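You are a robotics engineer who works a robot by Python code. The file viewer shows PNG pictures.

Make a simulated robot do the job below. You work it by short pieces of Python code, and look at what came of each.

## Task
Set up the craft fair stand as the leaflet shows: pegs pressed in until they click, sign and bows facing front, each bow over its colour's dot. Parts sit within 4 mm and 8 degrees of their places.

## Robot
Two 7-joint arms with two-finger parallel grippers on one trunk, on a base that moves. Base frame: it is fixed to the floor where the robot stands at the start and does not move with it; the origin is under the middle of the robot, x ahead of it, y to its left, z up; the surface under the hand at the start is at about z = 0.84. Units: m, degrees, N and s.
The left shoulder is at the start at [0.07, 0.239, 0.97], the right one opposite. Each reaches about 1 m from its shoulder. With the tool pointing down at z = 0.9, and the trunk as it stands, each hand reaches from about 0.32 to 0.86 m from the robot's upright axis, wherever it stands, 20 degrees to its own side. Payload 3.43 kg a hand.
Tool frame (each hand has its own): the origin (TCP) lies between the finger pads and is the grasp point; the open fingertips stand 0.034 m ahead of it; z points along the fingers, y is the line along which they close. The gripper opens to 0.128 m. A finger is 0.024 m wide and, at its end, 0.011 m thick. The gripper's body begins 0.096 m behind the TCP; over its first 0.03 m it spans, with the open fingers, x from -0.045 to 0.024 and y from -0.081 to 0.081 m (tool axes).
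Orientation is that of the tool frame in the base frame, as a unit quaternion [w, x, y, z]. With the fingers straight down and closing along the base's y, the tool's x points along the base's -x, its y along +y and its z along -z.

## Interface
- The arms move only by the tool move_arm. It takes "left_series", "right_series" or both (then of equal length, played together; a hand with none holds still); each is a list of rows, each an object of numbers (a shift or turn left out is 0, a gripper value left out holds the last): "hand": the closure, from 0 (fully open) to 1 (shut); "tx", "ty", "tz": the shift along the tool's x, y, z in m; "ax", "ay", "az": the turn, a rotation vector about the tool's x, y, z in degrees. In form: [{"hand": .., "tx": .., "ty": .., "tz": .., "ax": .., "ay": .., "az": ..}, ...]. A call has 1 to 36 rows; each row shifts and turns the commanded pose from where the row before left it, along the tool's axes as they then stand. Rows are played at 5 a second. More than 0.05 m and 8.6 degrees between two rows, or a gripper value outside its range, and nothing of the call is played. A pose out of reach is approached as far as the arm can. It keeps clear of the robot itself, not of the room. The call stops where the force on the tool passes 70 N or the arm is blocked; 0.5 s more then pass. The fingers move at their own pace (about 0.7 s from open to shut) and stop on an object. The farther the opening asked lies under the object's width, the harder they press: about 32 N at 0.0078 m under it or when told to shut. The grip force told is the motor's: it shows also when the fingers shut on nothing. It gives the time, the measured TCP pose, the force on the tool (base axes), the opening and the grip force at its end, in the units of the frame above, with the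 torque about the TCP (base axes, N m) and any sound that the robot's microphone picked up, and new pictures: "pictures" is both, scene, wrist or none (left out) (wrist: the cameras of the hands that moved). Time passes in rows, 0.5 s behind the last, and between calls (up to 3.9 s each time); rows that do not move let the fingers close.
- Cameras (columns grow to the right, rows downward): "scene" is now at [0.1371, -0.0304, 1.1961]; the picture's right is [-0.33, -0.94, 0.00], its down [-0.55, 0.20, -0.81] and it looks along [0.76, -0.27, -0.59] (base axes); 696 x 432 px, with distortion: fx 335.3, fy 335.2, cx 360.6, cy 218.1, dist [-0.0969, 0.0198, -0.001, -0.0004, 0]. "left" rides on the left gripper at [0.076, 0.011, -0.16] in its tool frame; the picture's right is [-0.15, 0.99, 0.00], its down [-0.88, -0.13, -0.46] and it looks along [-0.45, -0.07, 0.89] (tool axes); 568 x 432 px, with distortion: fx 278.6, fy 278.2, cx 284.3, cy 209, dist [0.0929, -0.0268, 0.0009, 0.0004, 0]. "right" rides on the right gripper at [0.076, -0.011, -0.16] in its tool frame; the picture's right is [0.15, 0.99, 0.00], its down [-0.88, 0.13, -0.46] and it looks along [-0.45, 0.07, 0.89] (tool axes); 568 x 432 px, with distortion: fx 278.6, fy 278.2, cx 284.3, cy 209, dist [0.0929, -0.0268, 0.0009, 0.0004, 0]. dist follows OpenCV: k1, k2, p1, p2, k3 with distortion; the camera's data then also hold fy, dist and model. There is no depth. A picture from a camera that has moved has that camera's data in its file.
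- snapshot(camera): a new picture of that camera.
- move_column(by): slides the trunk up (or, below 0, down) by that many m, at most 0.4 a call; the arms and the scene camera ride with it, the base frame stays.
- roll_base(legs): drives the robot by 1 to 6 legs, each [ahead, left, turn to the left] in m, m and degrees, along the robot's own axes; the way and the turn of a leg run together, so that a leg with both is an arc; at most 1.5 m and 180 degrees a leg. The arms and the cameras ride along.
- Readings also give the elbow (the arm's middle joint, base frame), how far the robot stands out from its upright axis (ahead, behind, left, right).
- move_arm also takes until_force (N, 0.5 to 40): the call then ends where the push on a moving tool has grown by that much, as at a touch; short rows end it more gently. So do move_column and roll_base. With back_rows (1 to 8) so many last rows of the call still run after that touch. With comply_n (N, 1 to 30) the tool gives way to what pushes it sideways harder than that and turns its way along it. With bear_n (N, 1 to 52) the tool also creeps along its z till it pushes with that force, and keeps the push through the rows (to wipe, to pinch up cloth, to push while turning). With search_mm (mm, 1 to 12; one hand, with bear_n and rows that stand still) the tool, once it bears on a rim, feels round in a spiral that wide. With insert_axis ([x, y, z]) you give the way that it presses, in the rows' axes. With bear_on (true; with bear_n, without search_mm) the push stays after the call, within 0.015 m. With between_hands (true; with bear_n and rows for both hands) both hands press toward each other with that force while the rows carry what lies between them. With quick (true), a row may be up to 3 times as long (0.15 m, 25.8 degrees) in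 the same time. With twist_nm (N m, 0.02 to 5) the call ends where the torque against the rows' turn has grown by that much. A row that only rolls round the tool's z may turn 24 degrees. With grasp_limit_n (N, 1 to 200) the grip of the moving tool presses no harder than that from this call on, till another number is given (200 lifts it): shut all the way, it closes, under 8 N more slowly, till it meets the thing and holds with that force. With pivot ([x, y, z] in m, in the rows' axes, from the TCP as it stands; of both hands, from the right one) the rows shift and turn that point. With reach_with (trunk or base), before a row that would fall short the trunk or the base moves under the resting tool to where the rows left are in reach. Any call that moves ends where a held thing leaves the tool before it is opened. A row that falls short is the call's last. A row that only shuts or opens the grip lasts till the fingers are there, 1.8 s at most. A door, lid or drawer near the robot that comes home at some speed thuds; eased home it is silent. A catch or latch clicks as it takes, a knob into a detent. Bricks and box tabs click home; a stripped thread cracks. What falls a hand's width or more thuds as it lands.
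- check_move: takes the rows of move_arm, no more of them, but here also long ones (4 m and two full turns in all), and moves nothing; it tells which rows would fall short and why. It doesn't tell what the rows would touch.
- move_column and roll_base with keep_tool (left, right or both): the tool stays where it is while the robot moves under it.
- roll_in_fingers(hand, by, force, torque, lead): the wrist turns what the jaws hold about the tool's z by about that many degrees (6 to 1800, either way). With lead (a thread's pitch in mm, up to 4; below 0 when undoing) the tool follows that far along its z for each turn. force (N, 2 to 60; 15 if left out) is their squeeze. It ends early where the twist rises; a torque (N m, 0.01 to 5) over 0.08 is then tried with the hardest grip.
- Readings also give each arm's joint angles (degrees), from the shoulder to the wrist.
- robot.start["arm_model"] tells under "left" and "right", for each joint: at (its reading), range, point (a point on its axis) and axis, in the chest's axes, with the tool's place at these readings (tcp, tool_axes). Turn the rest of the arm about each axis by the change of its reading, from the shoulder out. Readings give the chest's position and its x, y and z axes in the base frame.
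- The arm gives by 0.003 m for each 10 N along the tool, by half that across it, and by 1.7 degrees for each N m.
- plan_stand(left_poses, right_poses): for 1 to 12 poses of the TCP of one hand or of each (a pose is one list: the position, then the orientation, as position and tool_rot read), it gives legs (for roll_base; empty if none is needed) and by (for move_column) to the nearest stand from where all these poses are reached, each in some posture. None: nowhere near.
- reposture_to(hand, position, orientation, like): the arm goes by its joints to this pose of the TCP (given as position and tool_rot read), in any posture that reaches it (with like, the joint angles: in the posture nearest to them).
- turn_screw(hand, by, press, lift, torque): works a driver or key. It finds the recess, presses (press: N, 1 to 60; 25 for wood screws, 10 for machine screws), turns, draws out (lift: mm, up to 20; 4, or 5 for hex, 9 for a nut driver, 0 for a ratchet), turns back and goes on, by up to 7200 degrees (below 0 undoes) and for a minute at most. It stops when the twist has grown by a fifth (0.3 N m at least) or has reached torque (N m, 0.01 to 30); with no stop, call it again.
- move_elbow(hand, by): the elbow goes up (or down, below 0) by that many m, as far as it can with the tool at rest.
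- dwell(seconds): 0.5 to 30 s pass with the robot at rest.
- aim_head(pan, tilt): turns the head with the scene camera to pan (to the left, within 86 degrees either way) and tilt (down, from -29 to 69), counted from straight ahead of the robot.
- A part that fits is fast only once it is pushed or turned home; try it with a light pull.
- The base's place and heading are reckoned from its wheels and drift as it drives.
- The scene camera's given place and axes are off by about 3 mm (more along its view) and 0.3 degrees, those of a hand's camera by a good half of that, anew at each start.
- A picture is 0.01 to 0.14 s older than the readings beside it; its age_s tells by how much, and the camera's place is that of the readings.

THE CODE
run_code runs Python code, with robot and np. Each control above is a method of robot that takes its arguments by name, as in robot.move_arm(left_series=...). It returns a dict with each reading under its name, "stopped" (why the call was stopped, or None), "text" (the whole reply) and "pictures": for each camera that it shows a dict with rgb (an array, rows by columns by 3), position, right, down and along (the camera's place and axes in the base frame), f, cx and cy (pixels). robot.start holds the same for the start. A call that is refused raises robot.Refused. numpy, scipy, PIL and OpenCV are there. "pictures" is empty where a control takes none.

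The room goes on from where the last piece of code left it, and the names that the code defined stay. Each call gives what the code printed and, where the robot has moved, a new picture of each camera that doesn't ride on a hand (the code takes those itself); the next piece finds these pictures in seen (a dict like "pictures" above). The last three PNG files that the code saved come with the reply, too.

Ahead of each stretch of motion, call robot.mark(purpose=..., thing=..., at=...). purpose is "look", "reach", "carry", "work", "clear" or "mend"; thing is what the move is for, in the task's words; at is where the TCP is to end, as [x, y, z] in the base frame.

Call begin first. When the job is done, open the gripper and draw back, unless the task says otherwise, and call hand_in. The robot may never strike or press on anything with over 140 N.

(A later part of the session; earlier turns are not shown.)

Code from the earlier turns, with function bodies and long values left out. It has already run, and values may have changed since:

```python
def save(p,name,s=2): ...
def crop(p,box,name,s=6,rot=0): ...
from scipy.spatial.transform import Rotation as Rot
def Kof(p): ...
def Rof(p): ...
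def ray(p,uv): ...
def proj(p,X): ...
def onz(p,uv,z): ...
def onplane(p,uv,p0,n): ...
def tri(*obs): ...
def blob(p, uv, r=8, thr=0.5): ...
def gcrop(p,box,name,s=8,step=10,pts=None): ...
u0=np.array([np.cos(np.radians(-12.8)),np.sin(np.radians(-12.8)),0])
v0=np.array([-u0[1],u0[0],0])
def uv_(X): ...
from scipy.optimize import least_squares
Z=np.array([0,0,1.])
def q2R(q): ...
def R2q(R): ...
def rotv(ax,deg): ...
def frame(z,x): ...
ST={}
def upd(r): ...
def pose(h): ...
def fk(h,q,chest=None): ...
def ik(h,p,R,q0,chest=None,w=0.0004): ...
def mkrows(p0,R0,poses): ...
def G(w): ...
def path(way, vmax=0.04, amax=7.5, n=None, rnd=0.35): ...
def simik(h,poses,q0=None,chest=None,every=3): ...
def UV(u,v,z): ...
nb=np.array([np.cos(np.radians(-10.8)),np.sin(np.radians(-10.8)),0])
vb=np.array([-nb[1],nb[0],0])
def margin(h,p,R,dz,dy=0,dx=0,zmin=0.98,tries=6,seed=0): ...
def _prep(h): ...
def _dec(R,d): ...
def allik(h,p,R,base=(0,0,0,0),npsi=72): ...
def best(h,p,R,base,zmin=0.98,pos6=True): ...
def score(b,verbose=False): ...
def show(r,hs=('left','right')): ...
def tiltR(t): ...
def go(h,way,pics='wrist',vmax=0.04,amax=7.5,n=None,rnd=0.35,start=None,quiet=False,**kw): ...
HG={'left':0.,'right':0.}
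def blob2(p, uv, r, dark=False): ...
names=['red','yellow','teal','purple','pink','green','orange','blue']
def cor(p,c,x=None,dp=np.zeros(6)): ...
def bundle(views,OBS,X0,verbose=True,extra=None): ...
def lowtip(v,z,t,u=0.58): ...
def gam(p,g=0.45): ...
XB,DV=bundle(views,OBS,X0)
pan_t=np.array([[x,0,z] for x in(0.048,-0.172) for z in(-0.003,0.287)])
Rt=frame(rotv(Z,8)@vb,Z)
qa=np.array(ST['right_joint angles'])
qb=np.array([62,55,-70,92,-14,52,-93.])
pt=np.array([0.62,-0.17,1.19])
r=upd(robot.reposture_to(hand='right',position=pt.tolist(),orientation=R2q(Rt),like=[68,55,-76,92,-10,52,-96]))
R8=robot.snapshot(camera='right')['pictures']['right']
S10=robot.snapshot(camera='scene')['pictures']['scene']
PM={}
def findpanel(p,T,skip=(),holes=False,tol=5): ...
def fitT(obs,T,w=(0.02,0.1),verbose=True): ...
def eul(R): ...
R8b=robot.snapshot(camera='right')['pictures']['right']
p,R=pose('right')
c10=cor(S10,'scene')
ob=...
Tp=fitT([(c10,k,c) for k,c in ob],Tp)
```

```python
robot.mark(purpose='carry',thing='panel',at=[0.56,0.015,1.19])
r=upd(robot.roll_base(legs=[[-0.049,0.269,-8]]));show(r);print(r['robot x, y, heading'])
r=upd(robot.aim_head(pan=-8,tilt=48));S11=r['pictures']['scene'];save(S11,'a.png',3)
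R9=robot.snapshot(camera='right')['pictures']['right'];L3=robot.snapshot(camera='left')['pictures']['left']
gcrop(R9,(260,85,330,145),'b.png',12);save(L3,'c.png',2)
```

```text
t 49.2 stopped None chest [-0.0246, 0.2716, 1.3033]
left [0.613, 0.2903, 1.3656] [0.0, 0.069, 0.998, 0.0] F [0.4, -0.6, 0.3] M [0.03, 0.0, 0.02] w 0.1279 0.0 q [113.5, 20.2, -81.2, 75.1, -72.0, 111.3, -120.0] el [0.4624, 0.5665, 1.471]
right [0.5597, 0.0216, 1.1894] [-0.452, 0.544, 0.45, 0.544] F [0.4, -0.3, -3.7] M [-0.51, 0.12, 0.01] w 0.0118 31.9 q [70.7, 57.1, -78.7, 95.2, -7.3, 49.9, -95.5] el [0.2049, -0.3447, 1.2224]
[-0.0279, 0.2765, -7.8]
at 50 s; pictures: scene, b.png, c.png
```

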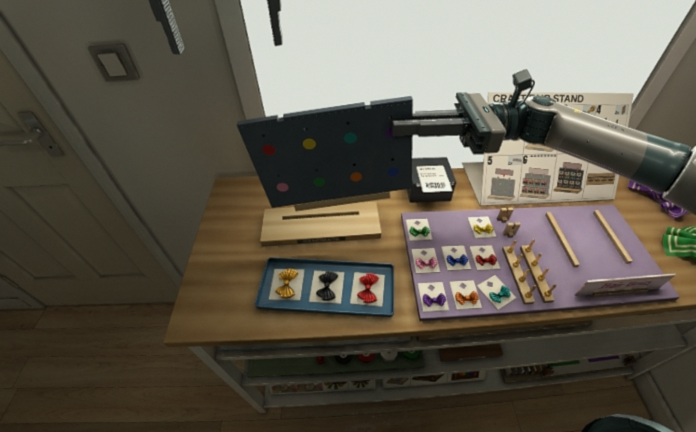

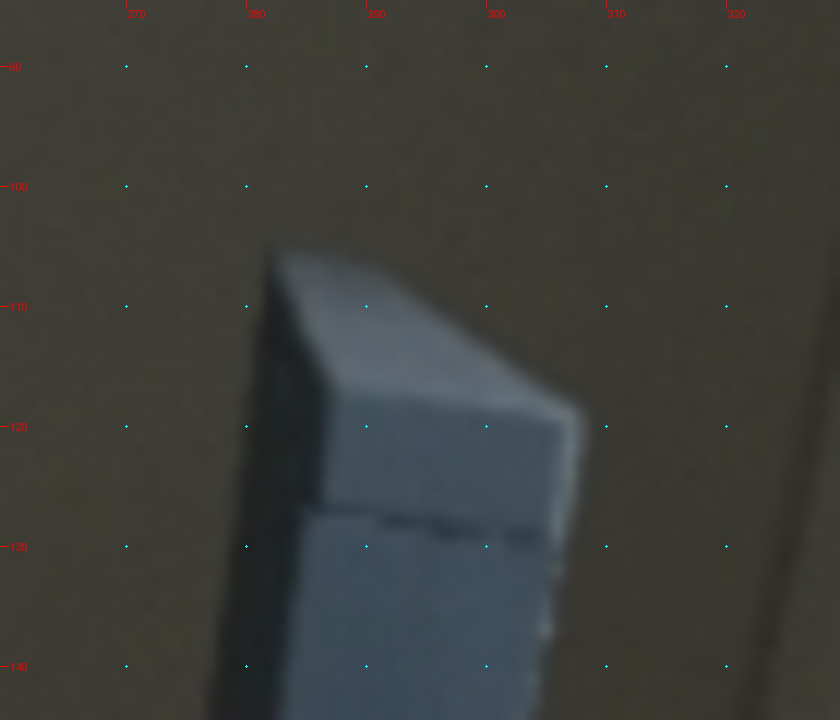

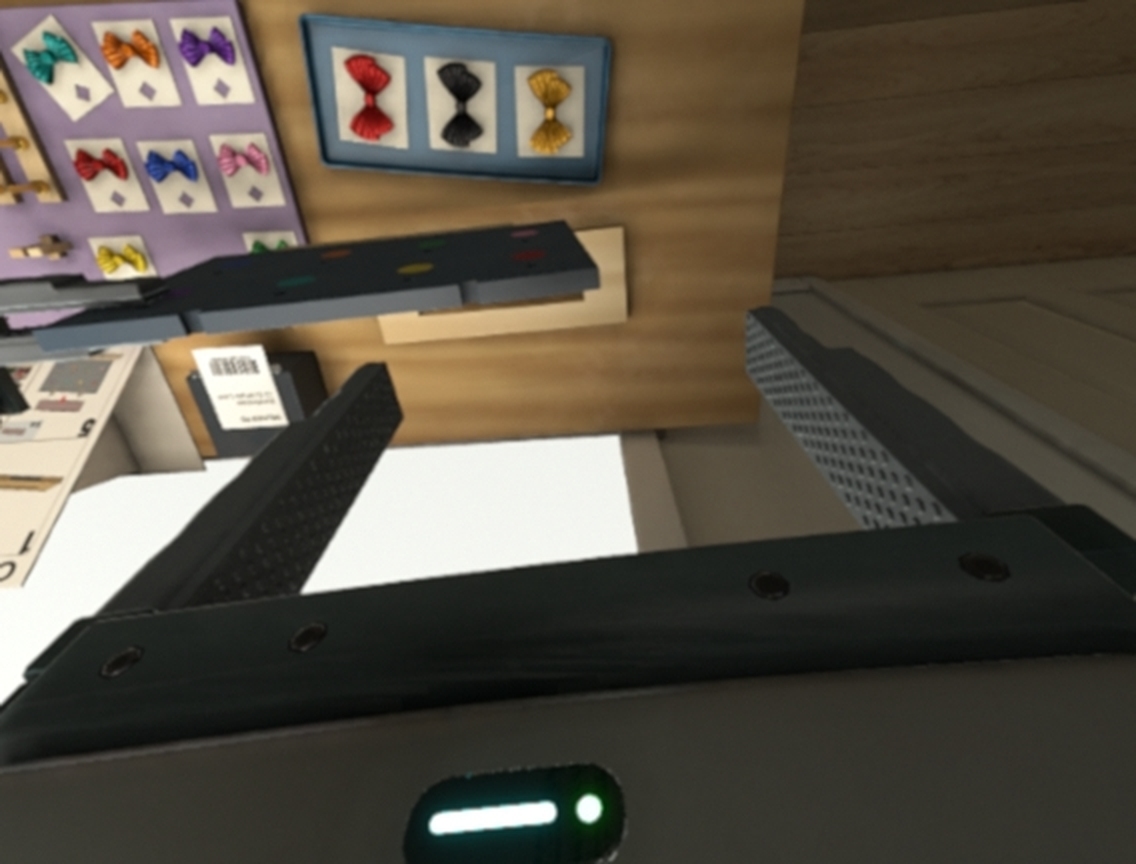

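```python
c11=cor(S11,'scene');cL3=cor(L3,'left');p,R=pose('right')
Tp=(p+R@np.array([-0.163,-0.006,0.127]),np.array([R[:,1],R[:,2],R[:,0]]).T@rotv([1,0,0],-6))
ob=findpanel(c11,Tp,skip=('dpurple',));print(len(ob))
Tp=fitT([(c11,k,c) for k,c in ob],Tp);print(Tp[0],eul(Tp[1]),'in tool',R.T@(Tp[0]-p),eul(np.array([R[:,1],R[:,2],R[:,0]])@Tp[1]))
dr=[]
for nm,c in(('S11',c11),('L3',cL3)):
    for k in names:
        X=XB['c'+k];uv=proj(c,X)[0];sc=c['f']/((X-c['position'])@c['along'])
        if nm=='L3' and k in('green','yellow'): continue
        b=blob2(c,uv,sc*0.0095,dark=True)
        if b is not None: print(nm,k,uv,b,np.round((onz(c,b,X[2])-X)*1000,1));dr.append((c,X,b))
gcrop(S11,(250,190,395,255),'a.png',10,pts=proj(c11,[XB['b%d'%i] for i in range(7)]))
```

```text
7
fit n 7 rms px 0.03 max 0.06 sd [1.69 0.58 1.49 0.34 0.65 0.51]
[0.5769 0.1489 1.0251] [-10.77   0.14  -5.75] in tool [-0.1641 -0.0058  0.1276] [-0.21  0.01 -5.85]
S11 red [481.7355 248.7978] [481.6528 249.4834] [-1.8  1.2  0. ]
S11 yellow [479.1036 219.3566] [478.9923 219.5467] [-0.5  0.6  0. ]
S11 teal [489.4864 283.2835] [489.5904 283.7954] [-1.2  0.4 -0. ]
S11 purple [431.146 286.572] [430.8892 287.157 ] [-1.2  1.1  0. ]
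S11 pink [423.6487 251.7377] [423.4855 252.3751] [-1.6  1.1  0. ]
S11 green [417.2055 221.5246] [416.9057 222.3677] [-2.4  1.8  0. ]
S11 orange [462.7404 284.6554] [462.672  285.2491] [-1.3  0.8  0. ]
S11 blue [453.5672 249.0449] [453.4148 249.7665] [-1.9  1.3 -0. ]
L3 red [58.3282 99.3588] [58.5068 99.0528] [-0.4  0.7  0. ]
L3 teal [41.0196 46.4618] [41.0229 46.1737] [-0.4  0.3  0. ]
L3 purple [110.2471  44.1311] [110.5398  43.9674] [-0.1  0.7  0. ]
L3 pink [127.0424  96.6199] [127.3525  96.262 ] [-0.5  1.   0. ]
L3 orange [73.2915 45.6575] [73.2358 45.1432] [-0.8  0.4  0. ]
L3 blue [92.4907 99.8587] [92.6599 99.4347] [-0.6  0.8  0. ]
at 50 s; pictures: a.png
```

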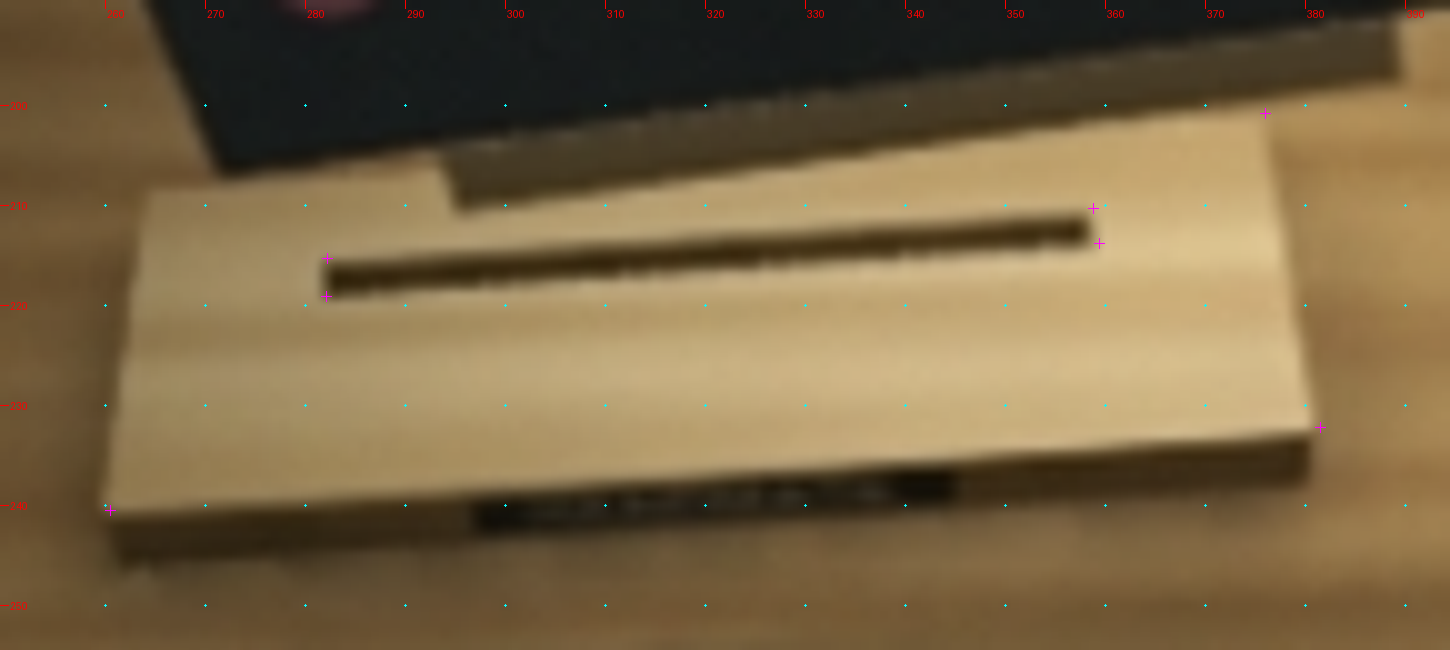

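```python
def go2(wl,wr,pics='wrist',vmax=0.04,amax=7.5,n=None,rnd=0.35,**kw):
    W={};ns=[]
    for h,way in(('left',wl),('right',wr)):
        p0,R0=pose(h);w=[(p0,R0,HG[h])]
        for x in way:
            g=x[2] if len(x)>2 and x[2] is not None else w[-1][2]
            w.append((np.array(x[0],float),x[1] if x[1] is not None else w[-1][1],g))
        W[h]=w;ns.append(len(path(w,vmax,amax,None,rnd)))
    n=n or max(ns)
    rows={h+'_series':mkrows(W[h][0][0],W[h][0][1],path(W[h],vmax,amax,n,rnd)) for h in W}
    t=robot.check_move(**rows)['text']
    if 'every row' not in t: print(t);raise RuntimeError('out of reach')
    r=upd(robot.move_arm(**rows,pictures=pics,**kw));show(r)
    for h in W:
        HG[h]=W[h][-1][2];p,R=pose(h);print(' ',h,'rows',n,'err mm',np.round((p-W[h][-1][0])*1000,1),'deg',np.round(np.degrees(Rot.from_matrix(R@W[h][-1][1].T).as_rotvec()),2))
    return r
_go=go
def go(h,way,check=True,**kw):
    if check:
        p0,R0=pose(h);w=[(p0,R0,0)]
        for x in way: w.append((np.array(x[0],float),x[1] if x[1] is not None else w[-1][1],0))
        t=robot.check_move(**{h+'_series':mkrows(p0,R0,path(w,kw.get('vmax',0.04),kw.get('amax',7.5),kw.get('n'),kw.get('rnd',0.35)))})['text']
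        if 'every row' not in t: print(t);raise RuntimeError('out of reach')
    return _go(h,way,**kw)
SL=np.mean([XB['b%d'%i] for i in(3,4,5,6)],0)+np.array([-0.001,0.0009,0]);print('slot centre',SL)
e=XB['b1']-XB['b0'];print('base yaw',np.degrees(np.arctan2(-e[0],e[1])),np.linalg.norm(e))
Rb=np.array([nb,vb,Z]).T
p,R=pose('right')
# panel in tool with 2.5 deg more creep
cc=p+R@np.array([0,0,0.015]);Rc=rotv(Tp[1][:,0],-2.5);Tpp=(cc+Rc@(Tp[0]-cc),Rc@Tp[1])
Tt=(SL-0.006*nb+0.06*Z,Rb)
dR=Tt[1]@Tpp[1].T;pr=Tt[0]+dR@(p-Tpp[0]);Rrr=dR@R
Rl=frame(-Z,-vb);pl=SL+(0.06+0.2+0.01)*Z
print(pr,pl)
robot.mark(purpose='carry',thing='panel',at=pr.tolist())
r=go2([(pl+0.07*Z,Rl,G(0.06)),(pl,Rl,G(0.05))],[(pr,Rrr)],pics='both')
S12=r['pictures']['scene'];L4=r['pictures']['left'];c12=cor(S12,'scene')
ob=findpanel(c12,Tt,skip=('dpurple',));print(len(ob))
Tp=fitT([(c12,k,c) for k,c in ob],Tt);p,R=pose('right');print(Tp[0],eul(Tp[1]),'in tool',R.T@(Tp[0]-p),eul(np.array([R[:,1],R[:,2],R[:,0]])@Tp[1]))
save(L4,'a.png',2)
```

```text
slot centre [0.6908 0.1829 0.8627]
base yaw -10.822105739654862 0.2986964935850383
[0.6641 0.0418 1.0722] [0.6908 0.1829 1.1327]
t 55.2 stopped None chest [-0.0231, 0.2737, 1.3029]
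left [0.6881, 0.1845, 1.1348] [-0.002, -0.636, 0.772, 0.002] F [-0.8, 0.6, 0.3] M [-0.01, 0.02, -0.01] w 0.0504 0.1 q [104.1, 6.5, -106.5, 61.9, -70.5, 83.8, -40.8] el [0.4902, 0.4632, 1.4007]
right [0.6644, 0.041, 1.0722] [-0.483, 0.503, 0.419, 0.582] F [-0.7, 0.9, -3.7] M [-0.54, 0.11, -0.01] w 0.0119 31.7 q [60.6, 35.8, -73.9, 59.4, -4.7, 67.8, -108.5] el [0.2965, -0.2376, 1.1317]
  >> left joints allow a turn about the tool's z of: [130.0, -230.0]
  >> right joints allow a turn about the tool's z of: [310.0, -80.0]
  left rows 15 err mm [-2.7  1.6  2.1] deg [ 0.03  0.32 -0.23]
  right rows 15 err mm [ 0.3 -0.8 -0. ] deg [-0.12 -0.04  0.06]
1
fit n 1 rms px 0.0 max 0.0 sd [17.08 11.53 14.36  4.69  5.25  5.68]
[0.6814 0.1835 0.9183] [-10.97  -0.68   0.46] in tool [-0.1728 -0.0096  0.1197] [-0.36 -0.63 -7.78]
at 55 s; pictures: scene, a.png
```

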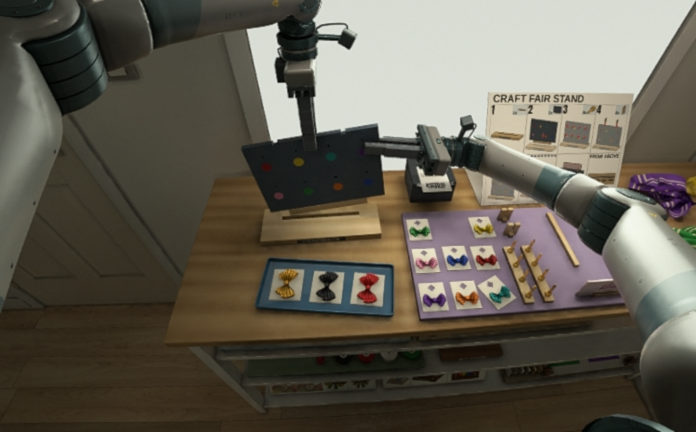

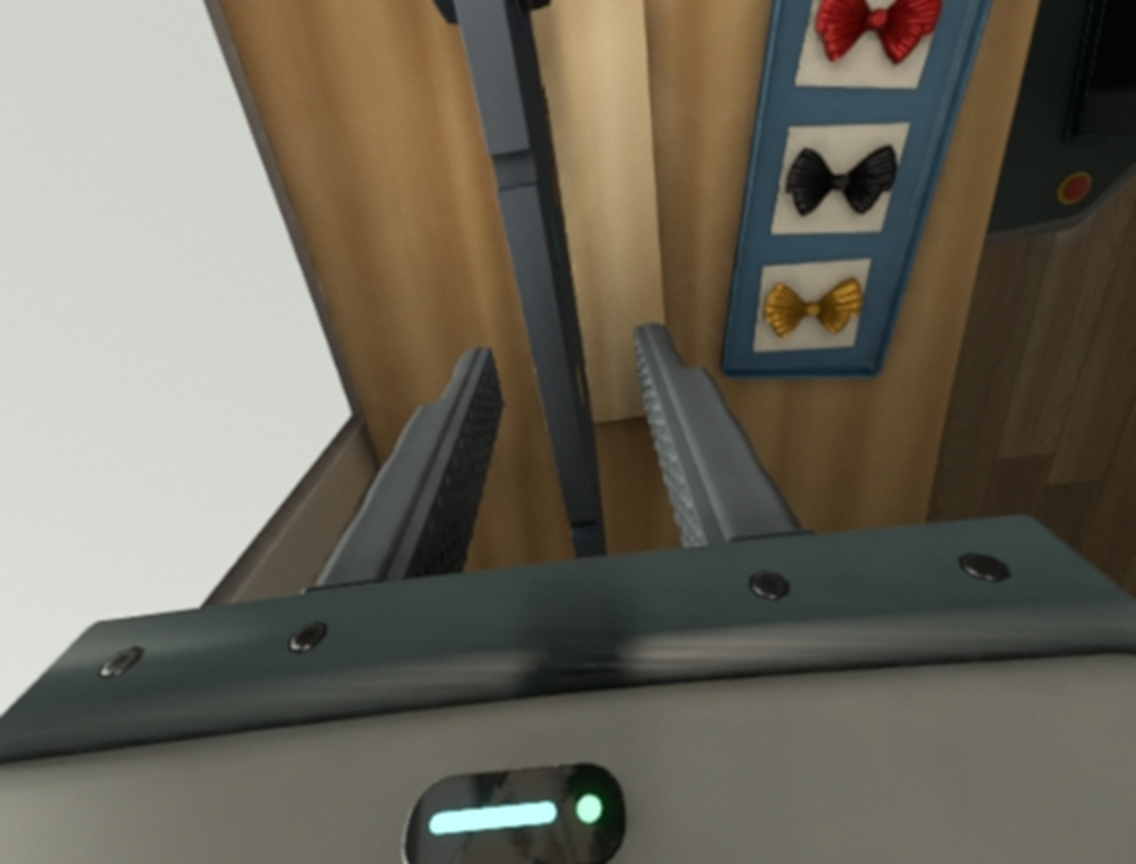

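```python
ob=[('d'+k,blob2(S12,a,6.5)) for k,a in {'red':(266,167),'yellow':(298,161),'teal':(330,156),'pink':(279,196),'green':(309,191),'orange':(338,186),'blue':(367,181)}.items()]
Tp=fitT([(c12,k,c) for k,c in ob],Tt);p,R=pose('right');print(Tp[0],eul(Tp[1]),'in tool',R.T@(Tp[0]-p),eul(np.array([R[:,1],R[:,2],R[:,0]])@Tp[1]))
for nm,m in {'tabL':[0.006,0.1,-0.02],'tabR':[0.006,-0.1,-0.02],'BL':[0.006,0.145,0],'top':[0.006,0,0.2]}.items(): print(nm,Rb.T@(Tp[0]+Tp[1]@m-SL))
gcrop(gam(S12,0.7),(235,110,410,255),'a.png',8,pts=proj(c12,[Tp[0]+Tp[1]@m for m in[[0,.1,-.02],[0,-.1,-.02],[0,.145,0],[0,-.145,0],[0,.145,.2]]]))
```

```text
fit n 7 rms px 0.05 max 0.12 sd [2.53 0.71 2.36 0.43 0.77 0.62]
[0.682  0.1644 0.9098] [-10.65   0.05  -6.95] in tool [-0.1786 -0.0055  0.1   ] [ -0.14   0.13 -15.19]
tabL [0.0006 0.0771 0.0152]
tabR [ 0.0011 -0.1215  0.0394]
BL [0.0005 0.1242 0.0296]
top [0.001  0.0044 0.2456]
at 55 s; pictures: a.png
```

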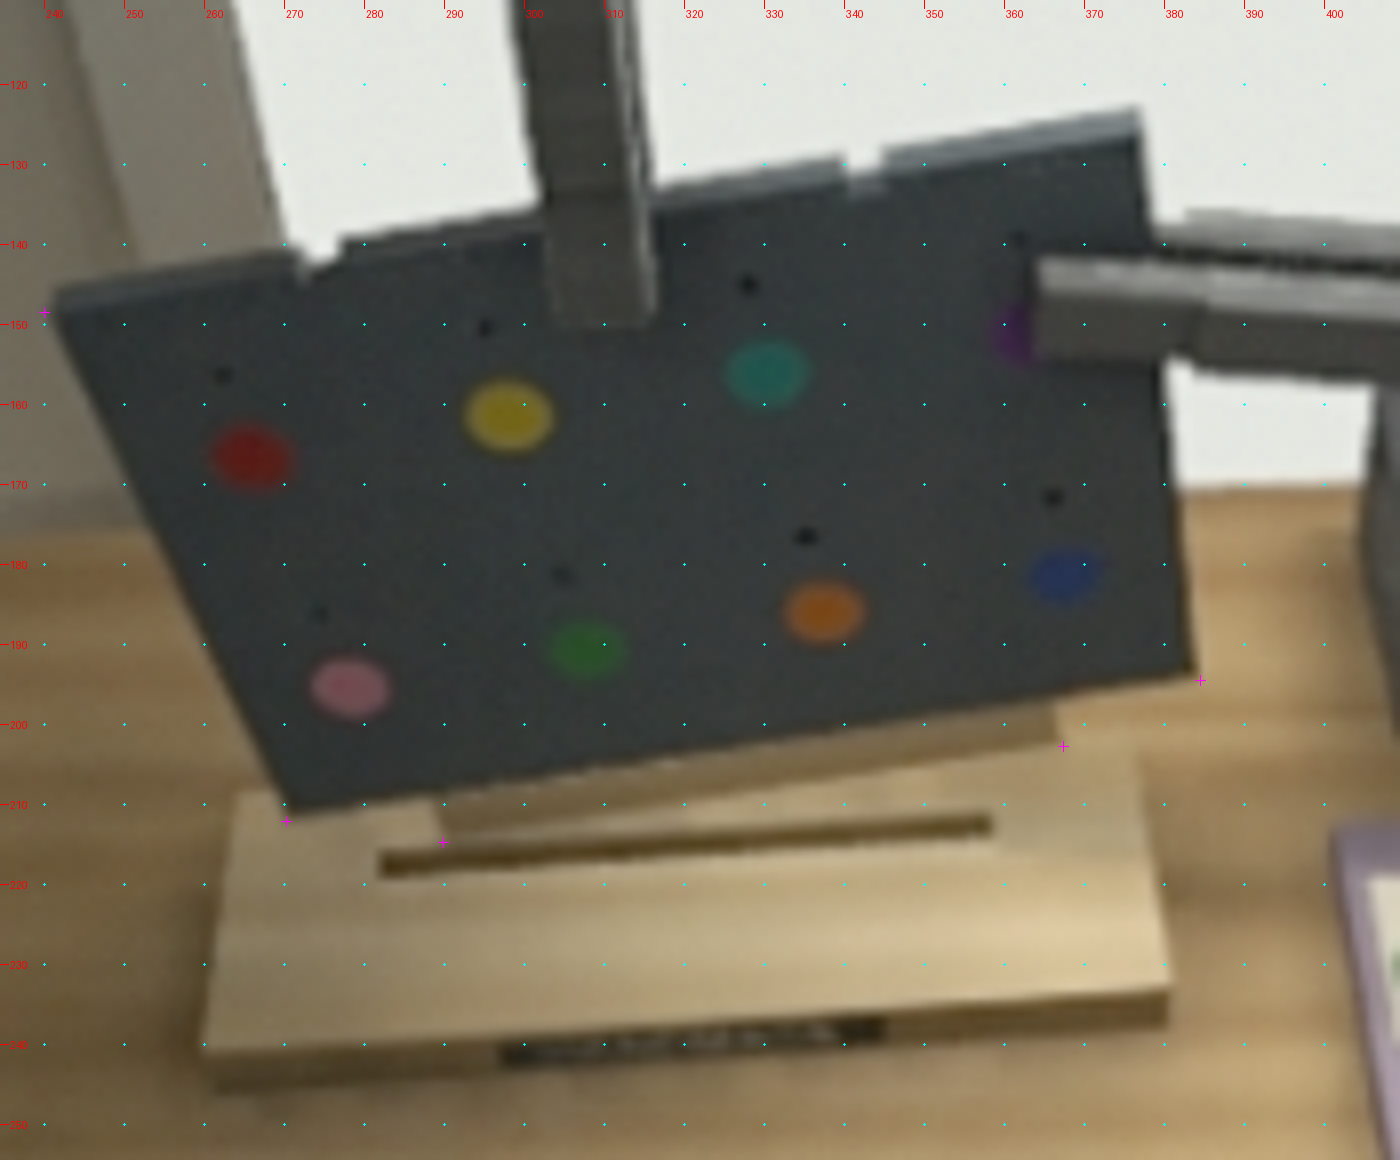

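```python
cc=p+R@np.array([0,0,0.015]);Rc=rotv(Tp[1][:,0],-2.8);Tpp=(cc+Rc@(Tp[0]-cc),Rc@Tp[1])
pl=Tpp[0]+Tpp[1]@np.array([0.0055,0,0.160]);Rl=frame(-Tpp[1][:,2],-Tpp[1][:,1]);print(pl,pose('left')[0])
robot.mark(purpose='reach',thing='panel',at=pl.tolist())
p0,R0=pose('left')
ps=path([(p0,R0,HG['left']),(pl,Rl,G(0.028))],n=5,vmax=0.03)+[(pl,Rl,1.0)]
r=upd(robot.move_arm(left_series=mkrows(p0,R0,ps),pictures='both'));HG['left']=1.;show(r)
S13=r['pictures']['scene'];c13=cor(S13,'scene')
ob=findpanel(c13,Tpp,skip=('dpurple',))
Tp=fitT([(c13,k,c) for k,c in ob],Tpp);p,R=pose('left');print(Tp[0],eul(Tp[1]),'in left tool',R.T@(Tp[0]-p))
for nm,m in {'tabL':[0.006,0.1,-0.02],'tabR':[0.006,-0.1,-0.02],'BL':[0.006,0.145,0],'top':[0.006,0,0.2]}.items(): print(nm,Rb.T@(Tp[0]+Tp[1]@m-SL))
gcrop(gam(S13,0.7),(225,110,410,255),'a.png',8,pts=proj(c13,[Tp[0]+Tp[1]@m for m in[[0,.1,-.02],[0,-.1,-.02],[0,.145,0],[0,-.145,0],[0,.145,.2]]]))
```

```text
[0.691  0.182  1.0623] [0.6881 0.1845 1.1348]
t 57.3 stopped None chest [-0.0237, 0.2736, 1.301]
left [0.6913, 0.1828, 1.0626] [-0.064, -0.638, 0.765, -0.054] F [0.7, 0.0, -0.3] M [-0.05, 0.06, -0.03] w 0.0122 32.2 q [97.9, 11.1, -106.2, 65.7, -70.6, 72.5, -41.6] el [0.5, 0.4987, 1.352]
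right [0.6642, 0.0408, 1.0722] [-0.484, 0.502, 0.419, 0.582] F [-1.3, 0.0, -4.0] M [-0.53, 0.05, 0.07] w 0.0118 31.5 q [61.4, 36.0, -75.3, 59.4, -3.5, 68.0, -109.1] el [0.2975, -0.2397, 1.1355]
  >> left joints allow a turn about the tool's z of: [130.0, -230.0]
fit n 7 rms px 0.05 max 0.12 sd [2.53 0.71 2.37 0.44 0.76 0.62]
[0.6824 0.1639 0.9092] [-10.21  -0.22  -7.02] in left tool [-0.0057  0.0055  0.1546]
tabL [0.0004 0.0767 0.0145]
tabR [ 0.0024 -0.1218  0.0389]
BL [-0.0001  0.1238  0.0288]
top [0.0003 0.0043 0.2451]
at 57 s; pictures: scene, a.png
```

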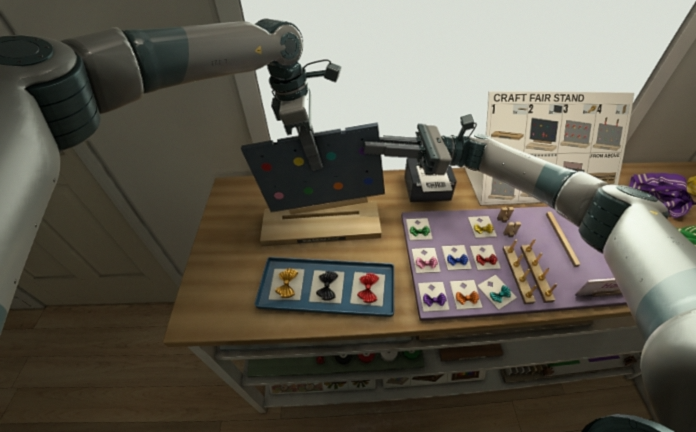

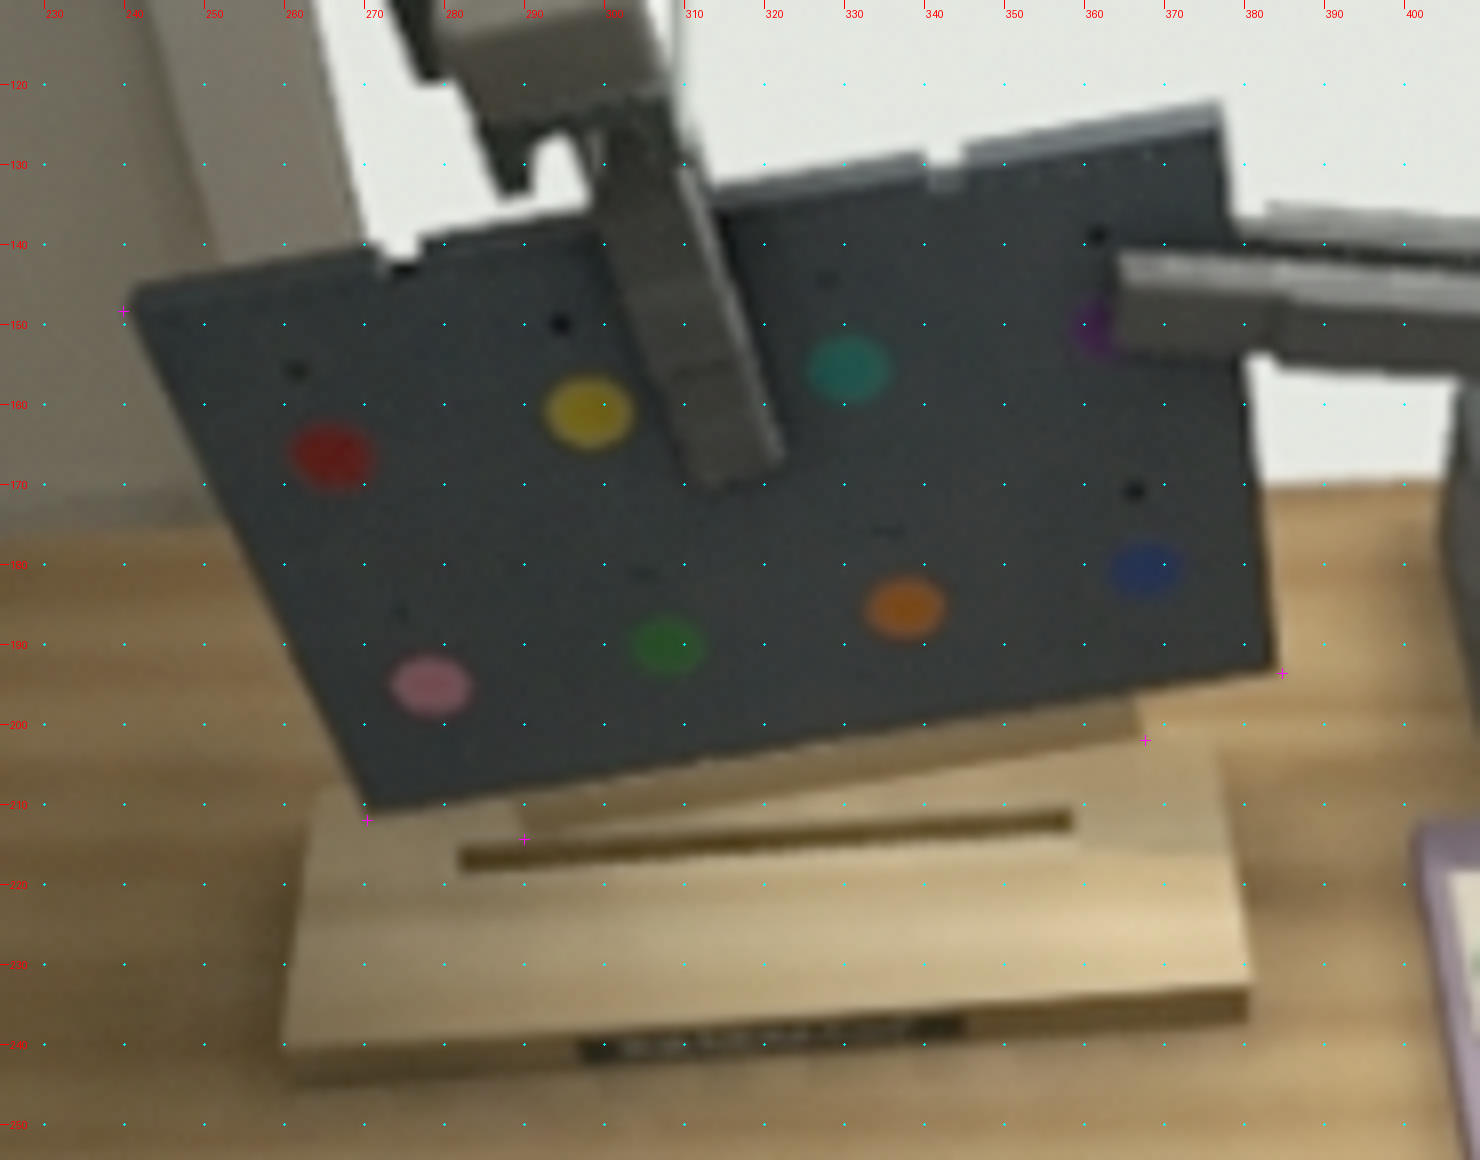

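```python
def play(pl_=None,pr_=None,pics='wrist',check=True,quiet=False,**kw):
    rows={};n=max(len(x) for x in(pl_,pr_) if x)
    for h,ps in(('left',pl_),('right',pr_)):
        if ps:
            ps=ps+[ps[-1]]*(n-len(ps));rows[h+'_series']=mkrows(*pose(h),ps)
    if check:
        t=robot.check_move(**rows)['text']
        if 'every row' not in t: print(t);raise RuntimeError('out of reach')
    r=upd(robot.move_arm(**rows,pictures=pics,**kw))
    for h,ps in(('left',pl_),('right',pr_)):
        if ps:
            if not quiet: show(r,(h,))
            gs=[x[2] for x in ps if x[2] is not None]
            if gs: HG[h]=gs[-1]
            p,R=pose(h)
            if not quiet: print(' ',h,'rows',n,'err mm',np.round((p-ps[-1][0])*1000,1),'deg',np.round(np.degrees(Rot.from_matrix(R@ps[-1][1].T).as_rotvec()),2))
    return r
pL,RL=pose('left');pR,RR=pose('right')
# panel in left tool: out-of-plane from the pads, in-plane from the picture
def inleft(Tp,pL,RL):
    t=RL.T@(Tp[0]-pL);M=RL.T@Tp[1];return t,M
t,M=inleft(Tp,pL,RL);print(t,M)
ang=np.degrees(np.arctan2(M[0,2],-M[2,2]));print(ang)
Mn=np.array([[0,-1,0],[-1,0,0],[0,0,-1.]]).T
Mn=rotv([0,1,0],-ang)@Mn;print(Mn)
TL=(np.array([t[0],0.006,t[2]]),Mn)
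def leftfor(T):
    R=T[1]@TL[1].T;return T[0]-R@TL[0],R
pl,Rl=leftfor((SL-0.006*nb+0.028*Z,Rb))
Rv=frame([0.55,0.65,-0.52],Z);pv=np.array([0.555,-0.02,0.995])
psR=[(pR,RR,G(0.03)),(pR,RR,G(0.045))]+path([(pR,RR,G(0.045)),(pR-0.065*RR[:,2],RR,G(0.05)),(pv,Rv,G(0.05))])
psL=[(pL,RL,None)]*5+path([(pL,RL,1),(pl,Rl,1)],n=8)
robot.mark(purpose='carry',thing='panel',at=pl.tolist())
r=play(psL,psR,pics='both')
S14=r['pictures']['scene'];R10=r['pictures']['right'];L5=r['pictures']['left'];save(R10,'a.png',3)
```

```text
[-0.0057  0.0055  0.1546] [[-0.0018 -0.999   0.0452]
 [-1.      0.002   0.0031]
 [-0.0032 -0.0452 -0.999 ]]
2.593083234654413
[[ 0.     -0.999   0.0452]
 [-1.      0.      0.    ]
 [ 0.     -0.0452 -0.999 ]]
t 61.8 stopped None chest [-0.0234, 0.2725, 1.3032]
left [0.6924, 0.1849, 1.044] [-0.016, -0.639, 0.769, -0.015] F [-0.5, -0.4, 0.0] M [0.0, 0.0, -0.01] w 0.0122 32.1 q [97.6, 7.4, -109.5, 63.1, -73.2, 75.0, -40.3] el [0.4973, 0.4677, 1.3504]
  >> left joints allow a turn about the tool's z of: [130.0, -230.0]
  >> right joints allow a turn about the tool's z of: [350.0, -140.0]
  left rows 13 err mm [ 1.4  0.7 -1.4] deg [ 0.06 -0.16  0.25]
t 61.8 stopped None chest [-0.0234, 0.2725, 1.3032]
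right [0.5561, -0.0162, 0.9951] [-0.207, 0.793, 0.363, 0.444] F [0.0, -0.6, -0.6] M [0.03, 0.01, -0.02] w 0.0499 0.1 q [92.5, 59.0, -124.2, 110.7, -32.9, 2.7, -69.7] el [0.2028, -0.3569, 1.2945]
  >> left joints allow a turn about the tool's z of: [130.0, -230.0]
  >> right joints allow a turn about the tool's z of: [350.0, -140.0]
  right rows 13 err mm [1.1 3.8 0.1] deg [ 0.27  0.22 -0.38]
at 62 s; pictures: scene, a.png
```

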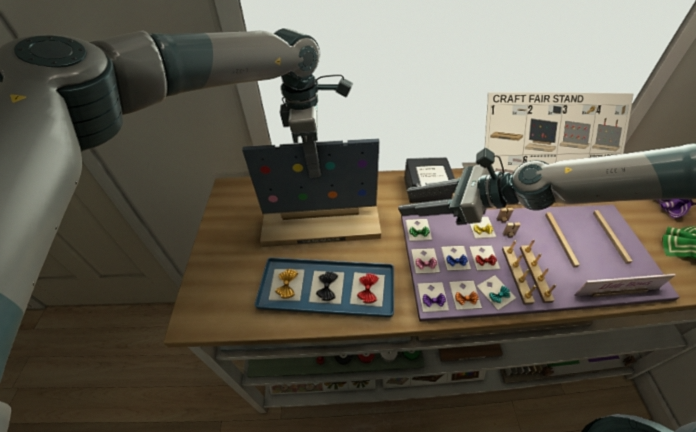

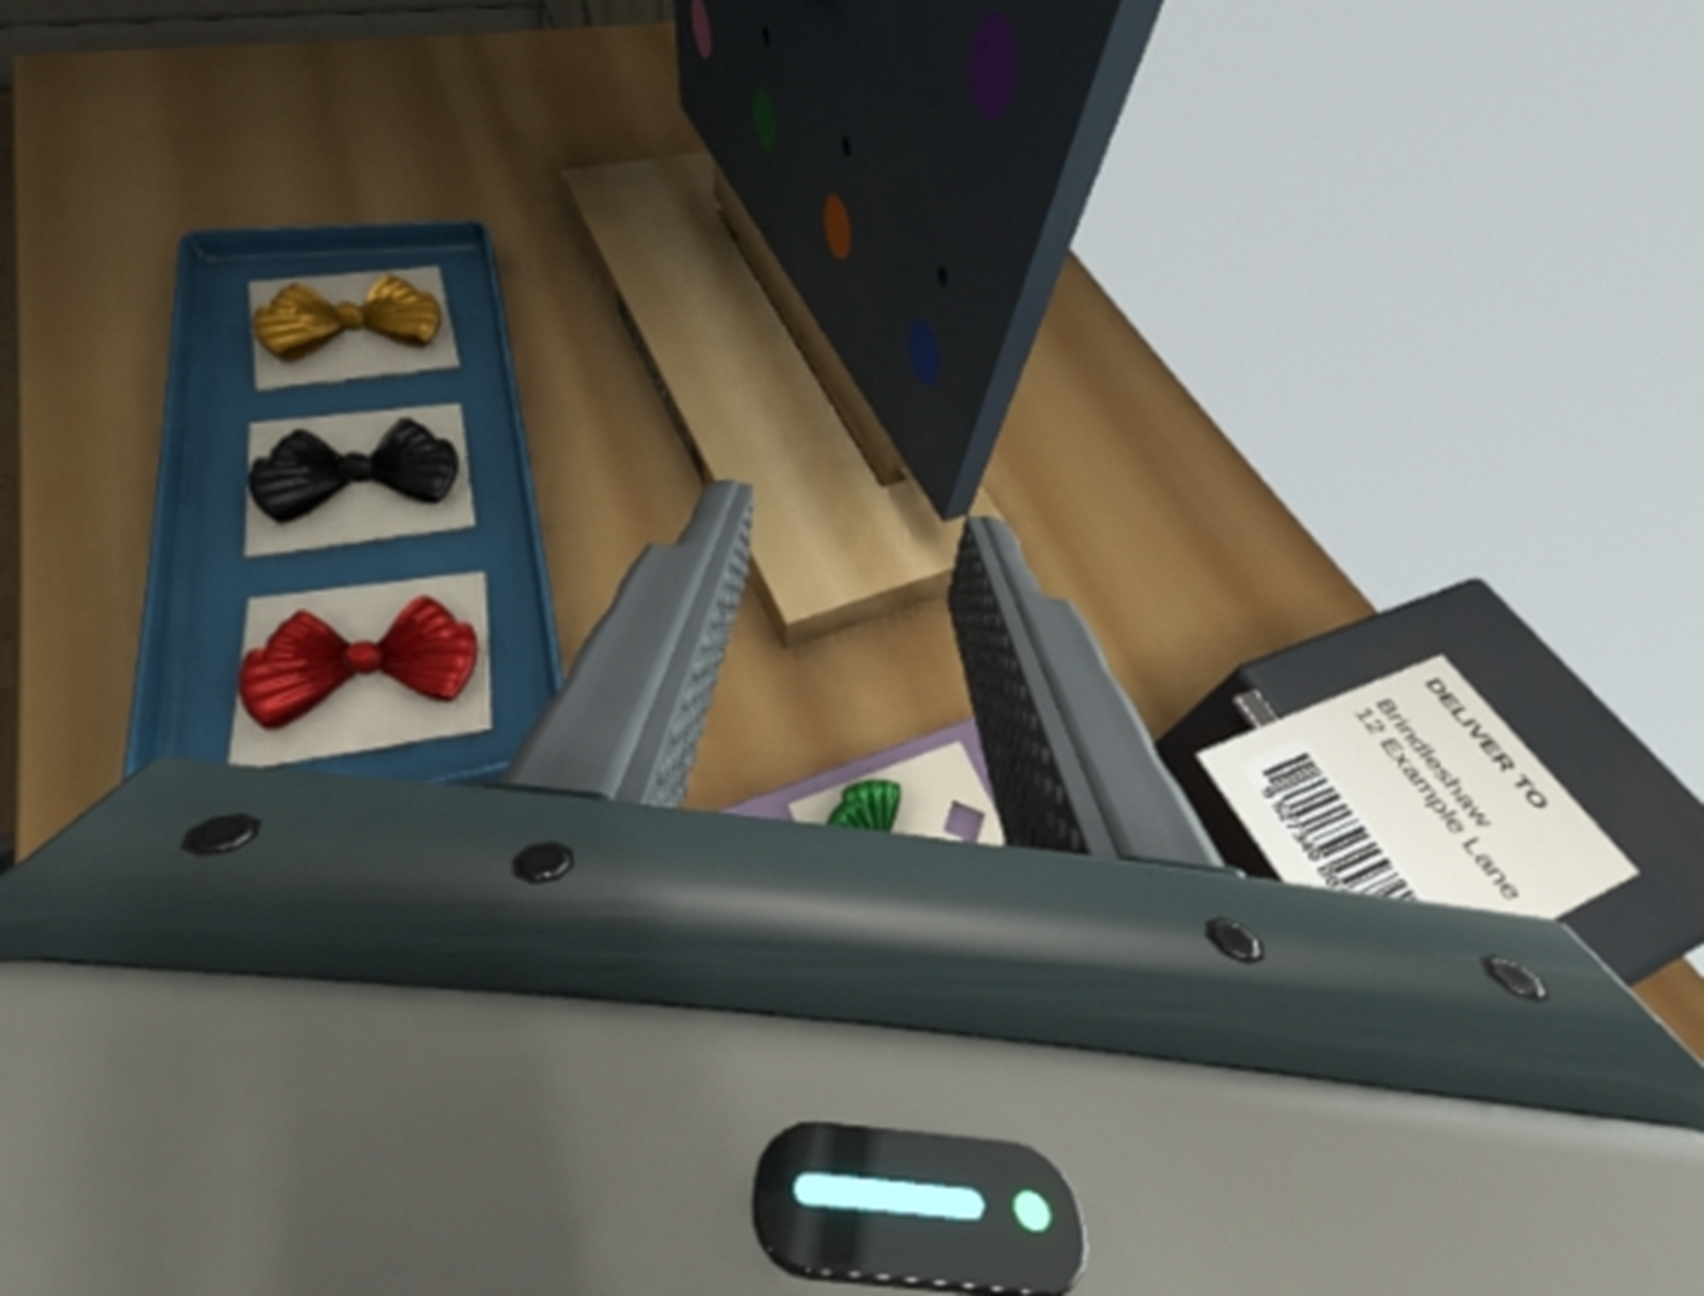

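```python
c14=cor(S14,'scene');cR10=cor(R10,'right');pL,RL=pose('left');T0=(pL+RL@TL[0],RL@TL[1])
o1=findpanel(c14,T0);o2=findpanel(cR10,T0,skip=('dred','dyellow','dteal'));print([k for k,c in o1],[k for k,c in o2])
Tp=fitT([(c14,k,c) for k,c in o1]+[(cR10,k,c) for k,c in o2],T0);print(Rb.T@(Tp[0]-SL),eul(Tp[1]),Rb.T@(T0[0]-SL),eul(T0[1]))
slot=[SL+a*nb+b*vb for a in(-.0065,.0065) for b in(-.1005,.1005)]
tab=[Tp[0]+Tp[1]@m for m in[[0,.1,-.02],[0,-.1,-.02],[0.012,-.1,-.02],[0,-.145,0],[0.012,-.145,0]]]
gcrop(gam(R10,0.6),(270,120,335,185),'a.png',18,pts=proj(cR10,slot+tab))
gcrop(gam(R10,0.6),(215,35,280,100),'b.png',16,pts=proj(cR10,slot+tab))
gcrop(gam(S14,0.7),(255,195,390,250),'c.png',12,pts=proj(c14,slot+tab))
```

```text
['dred', 'dyellow', 'dteal', 'dpurple', 'dpink', 'dgreen', 'dorange', 'dblue'] ['dgreen', 'dorange', 'dblue']
fit n 11 rms px 0.08 max 0.15 sd [0.66 0.55 0.41 0.26 0.51 0.27]
[-0.0046  0.0009  0.0259] [-10.4   -0.12   0.12] [-0.0044  0.0012  0.0266] [-10.55  -0.15   0.08]
at 62 s; pictures: a.png, b.png, c.png
```

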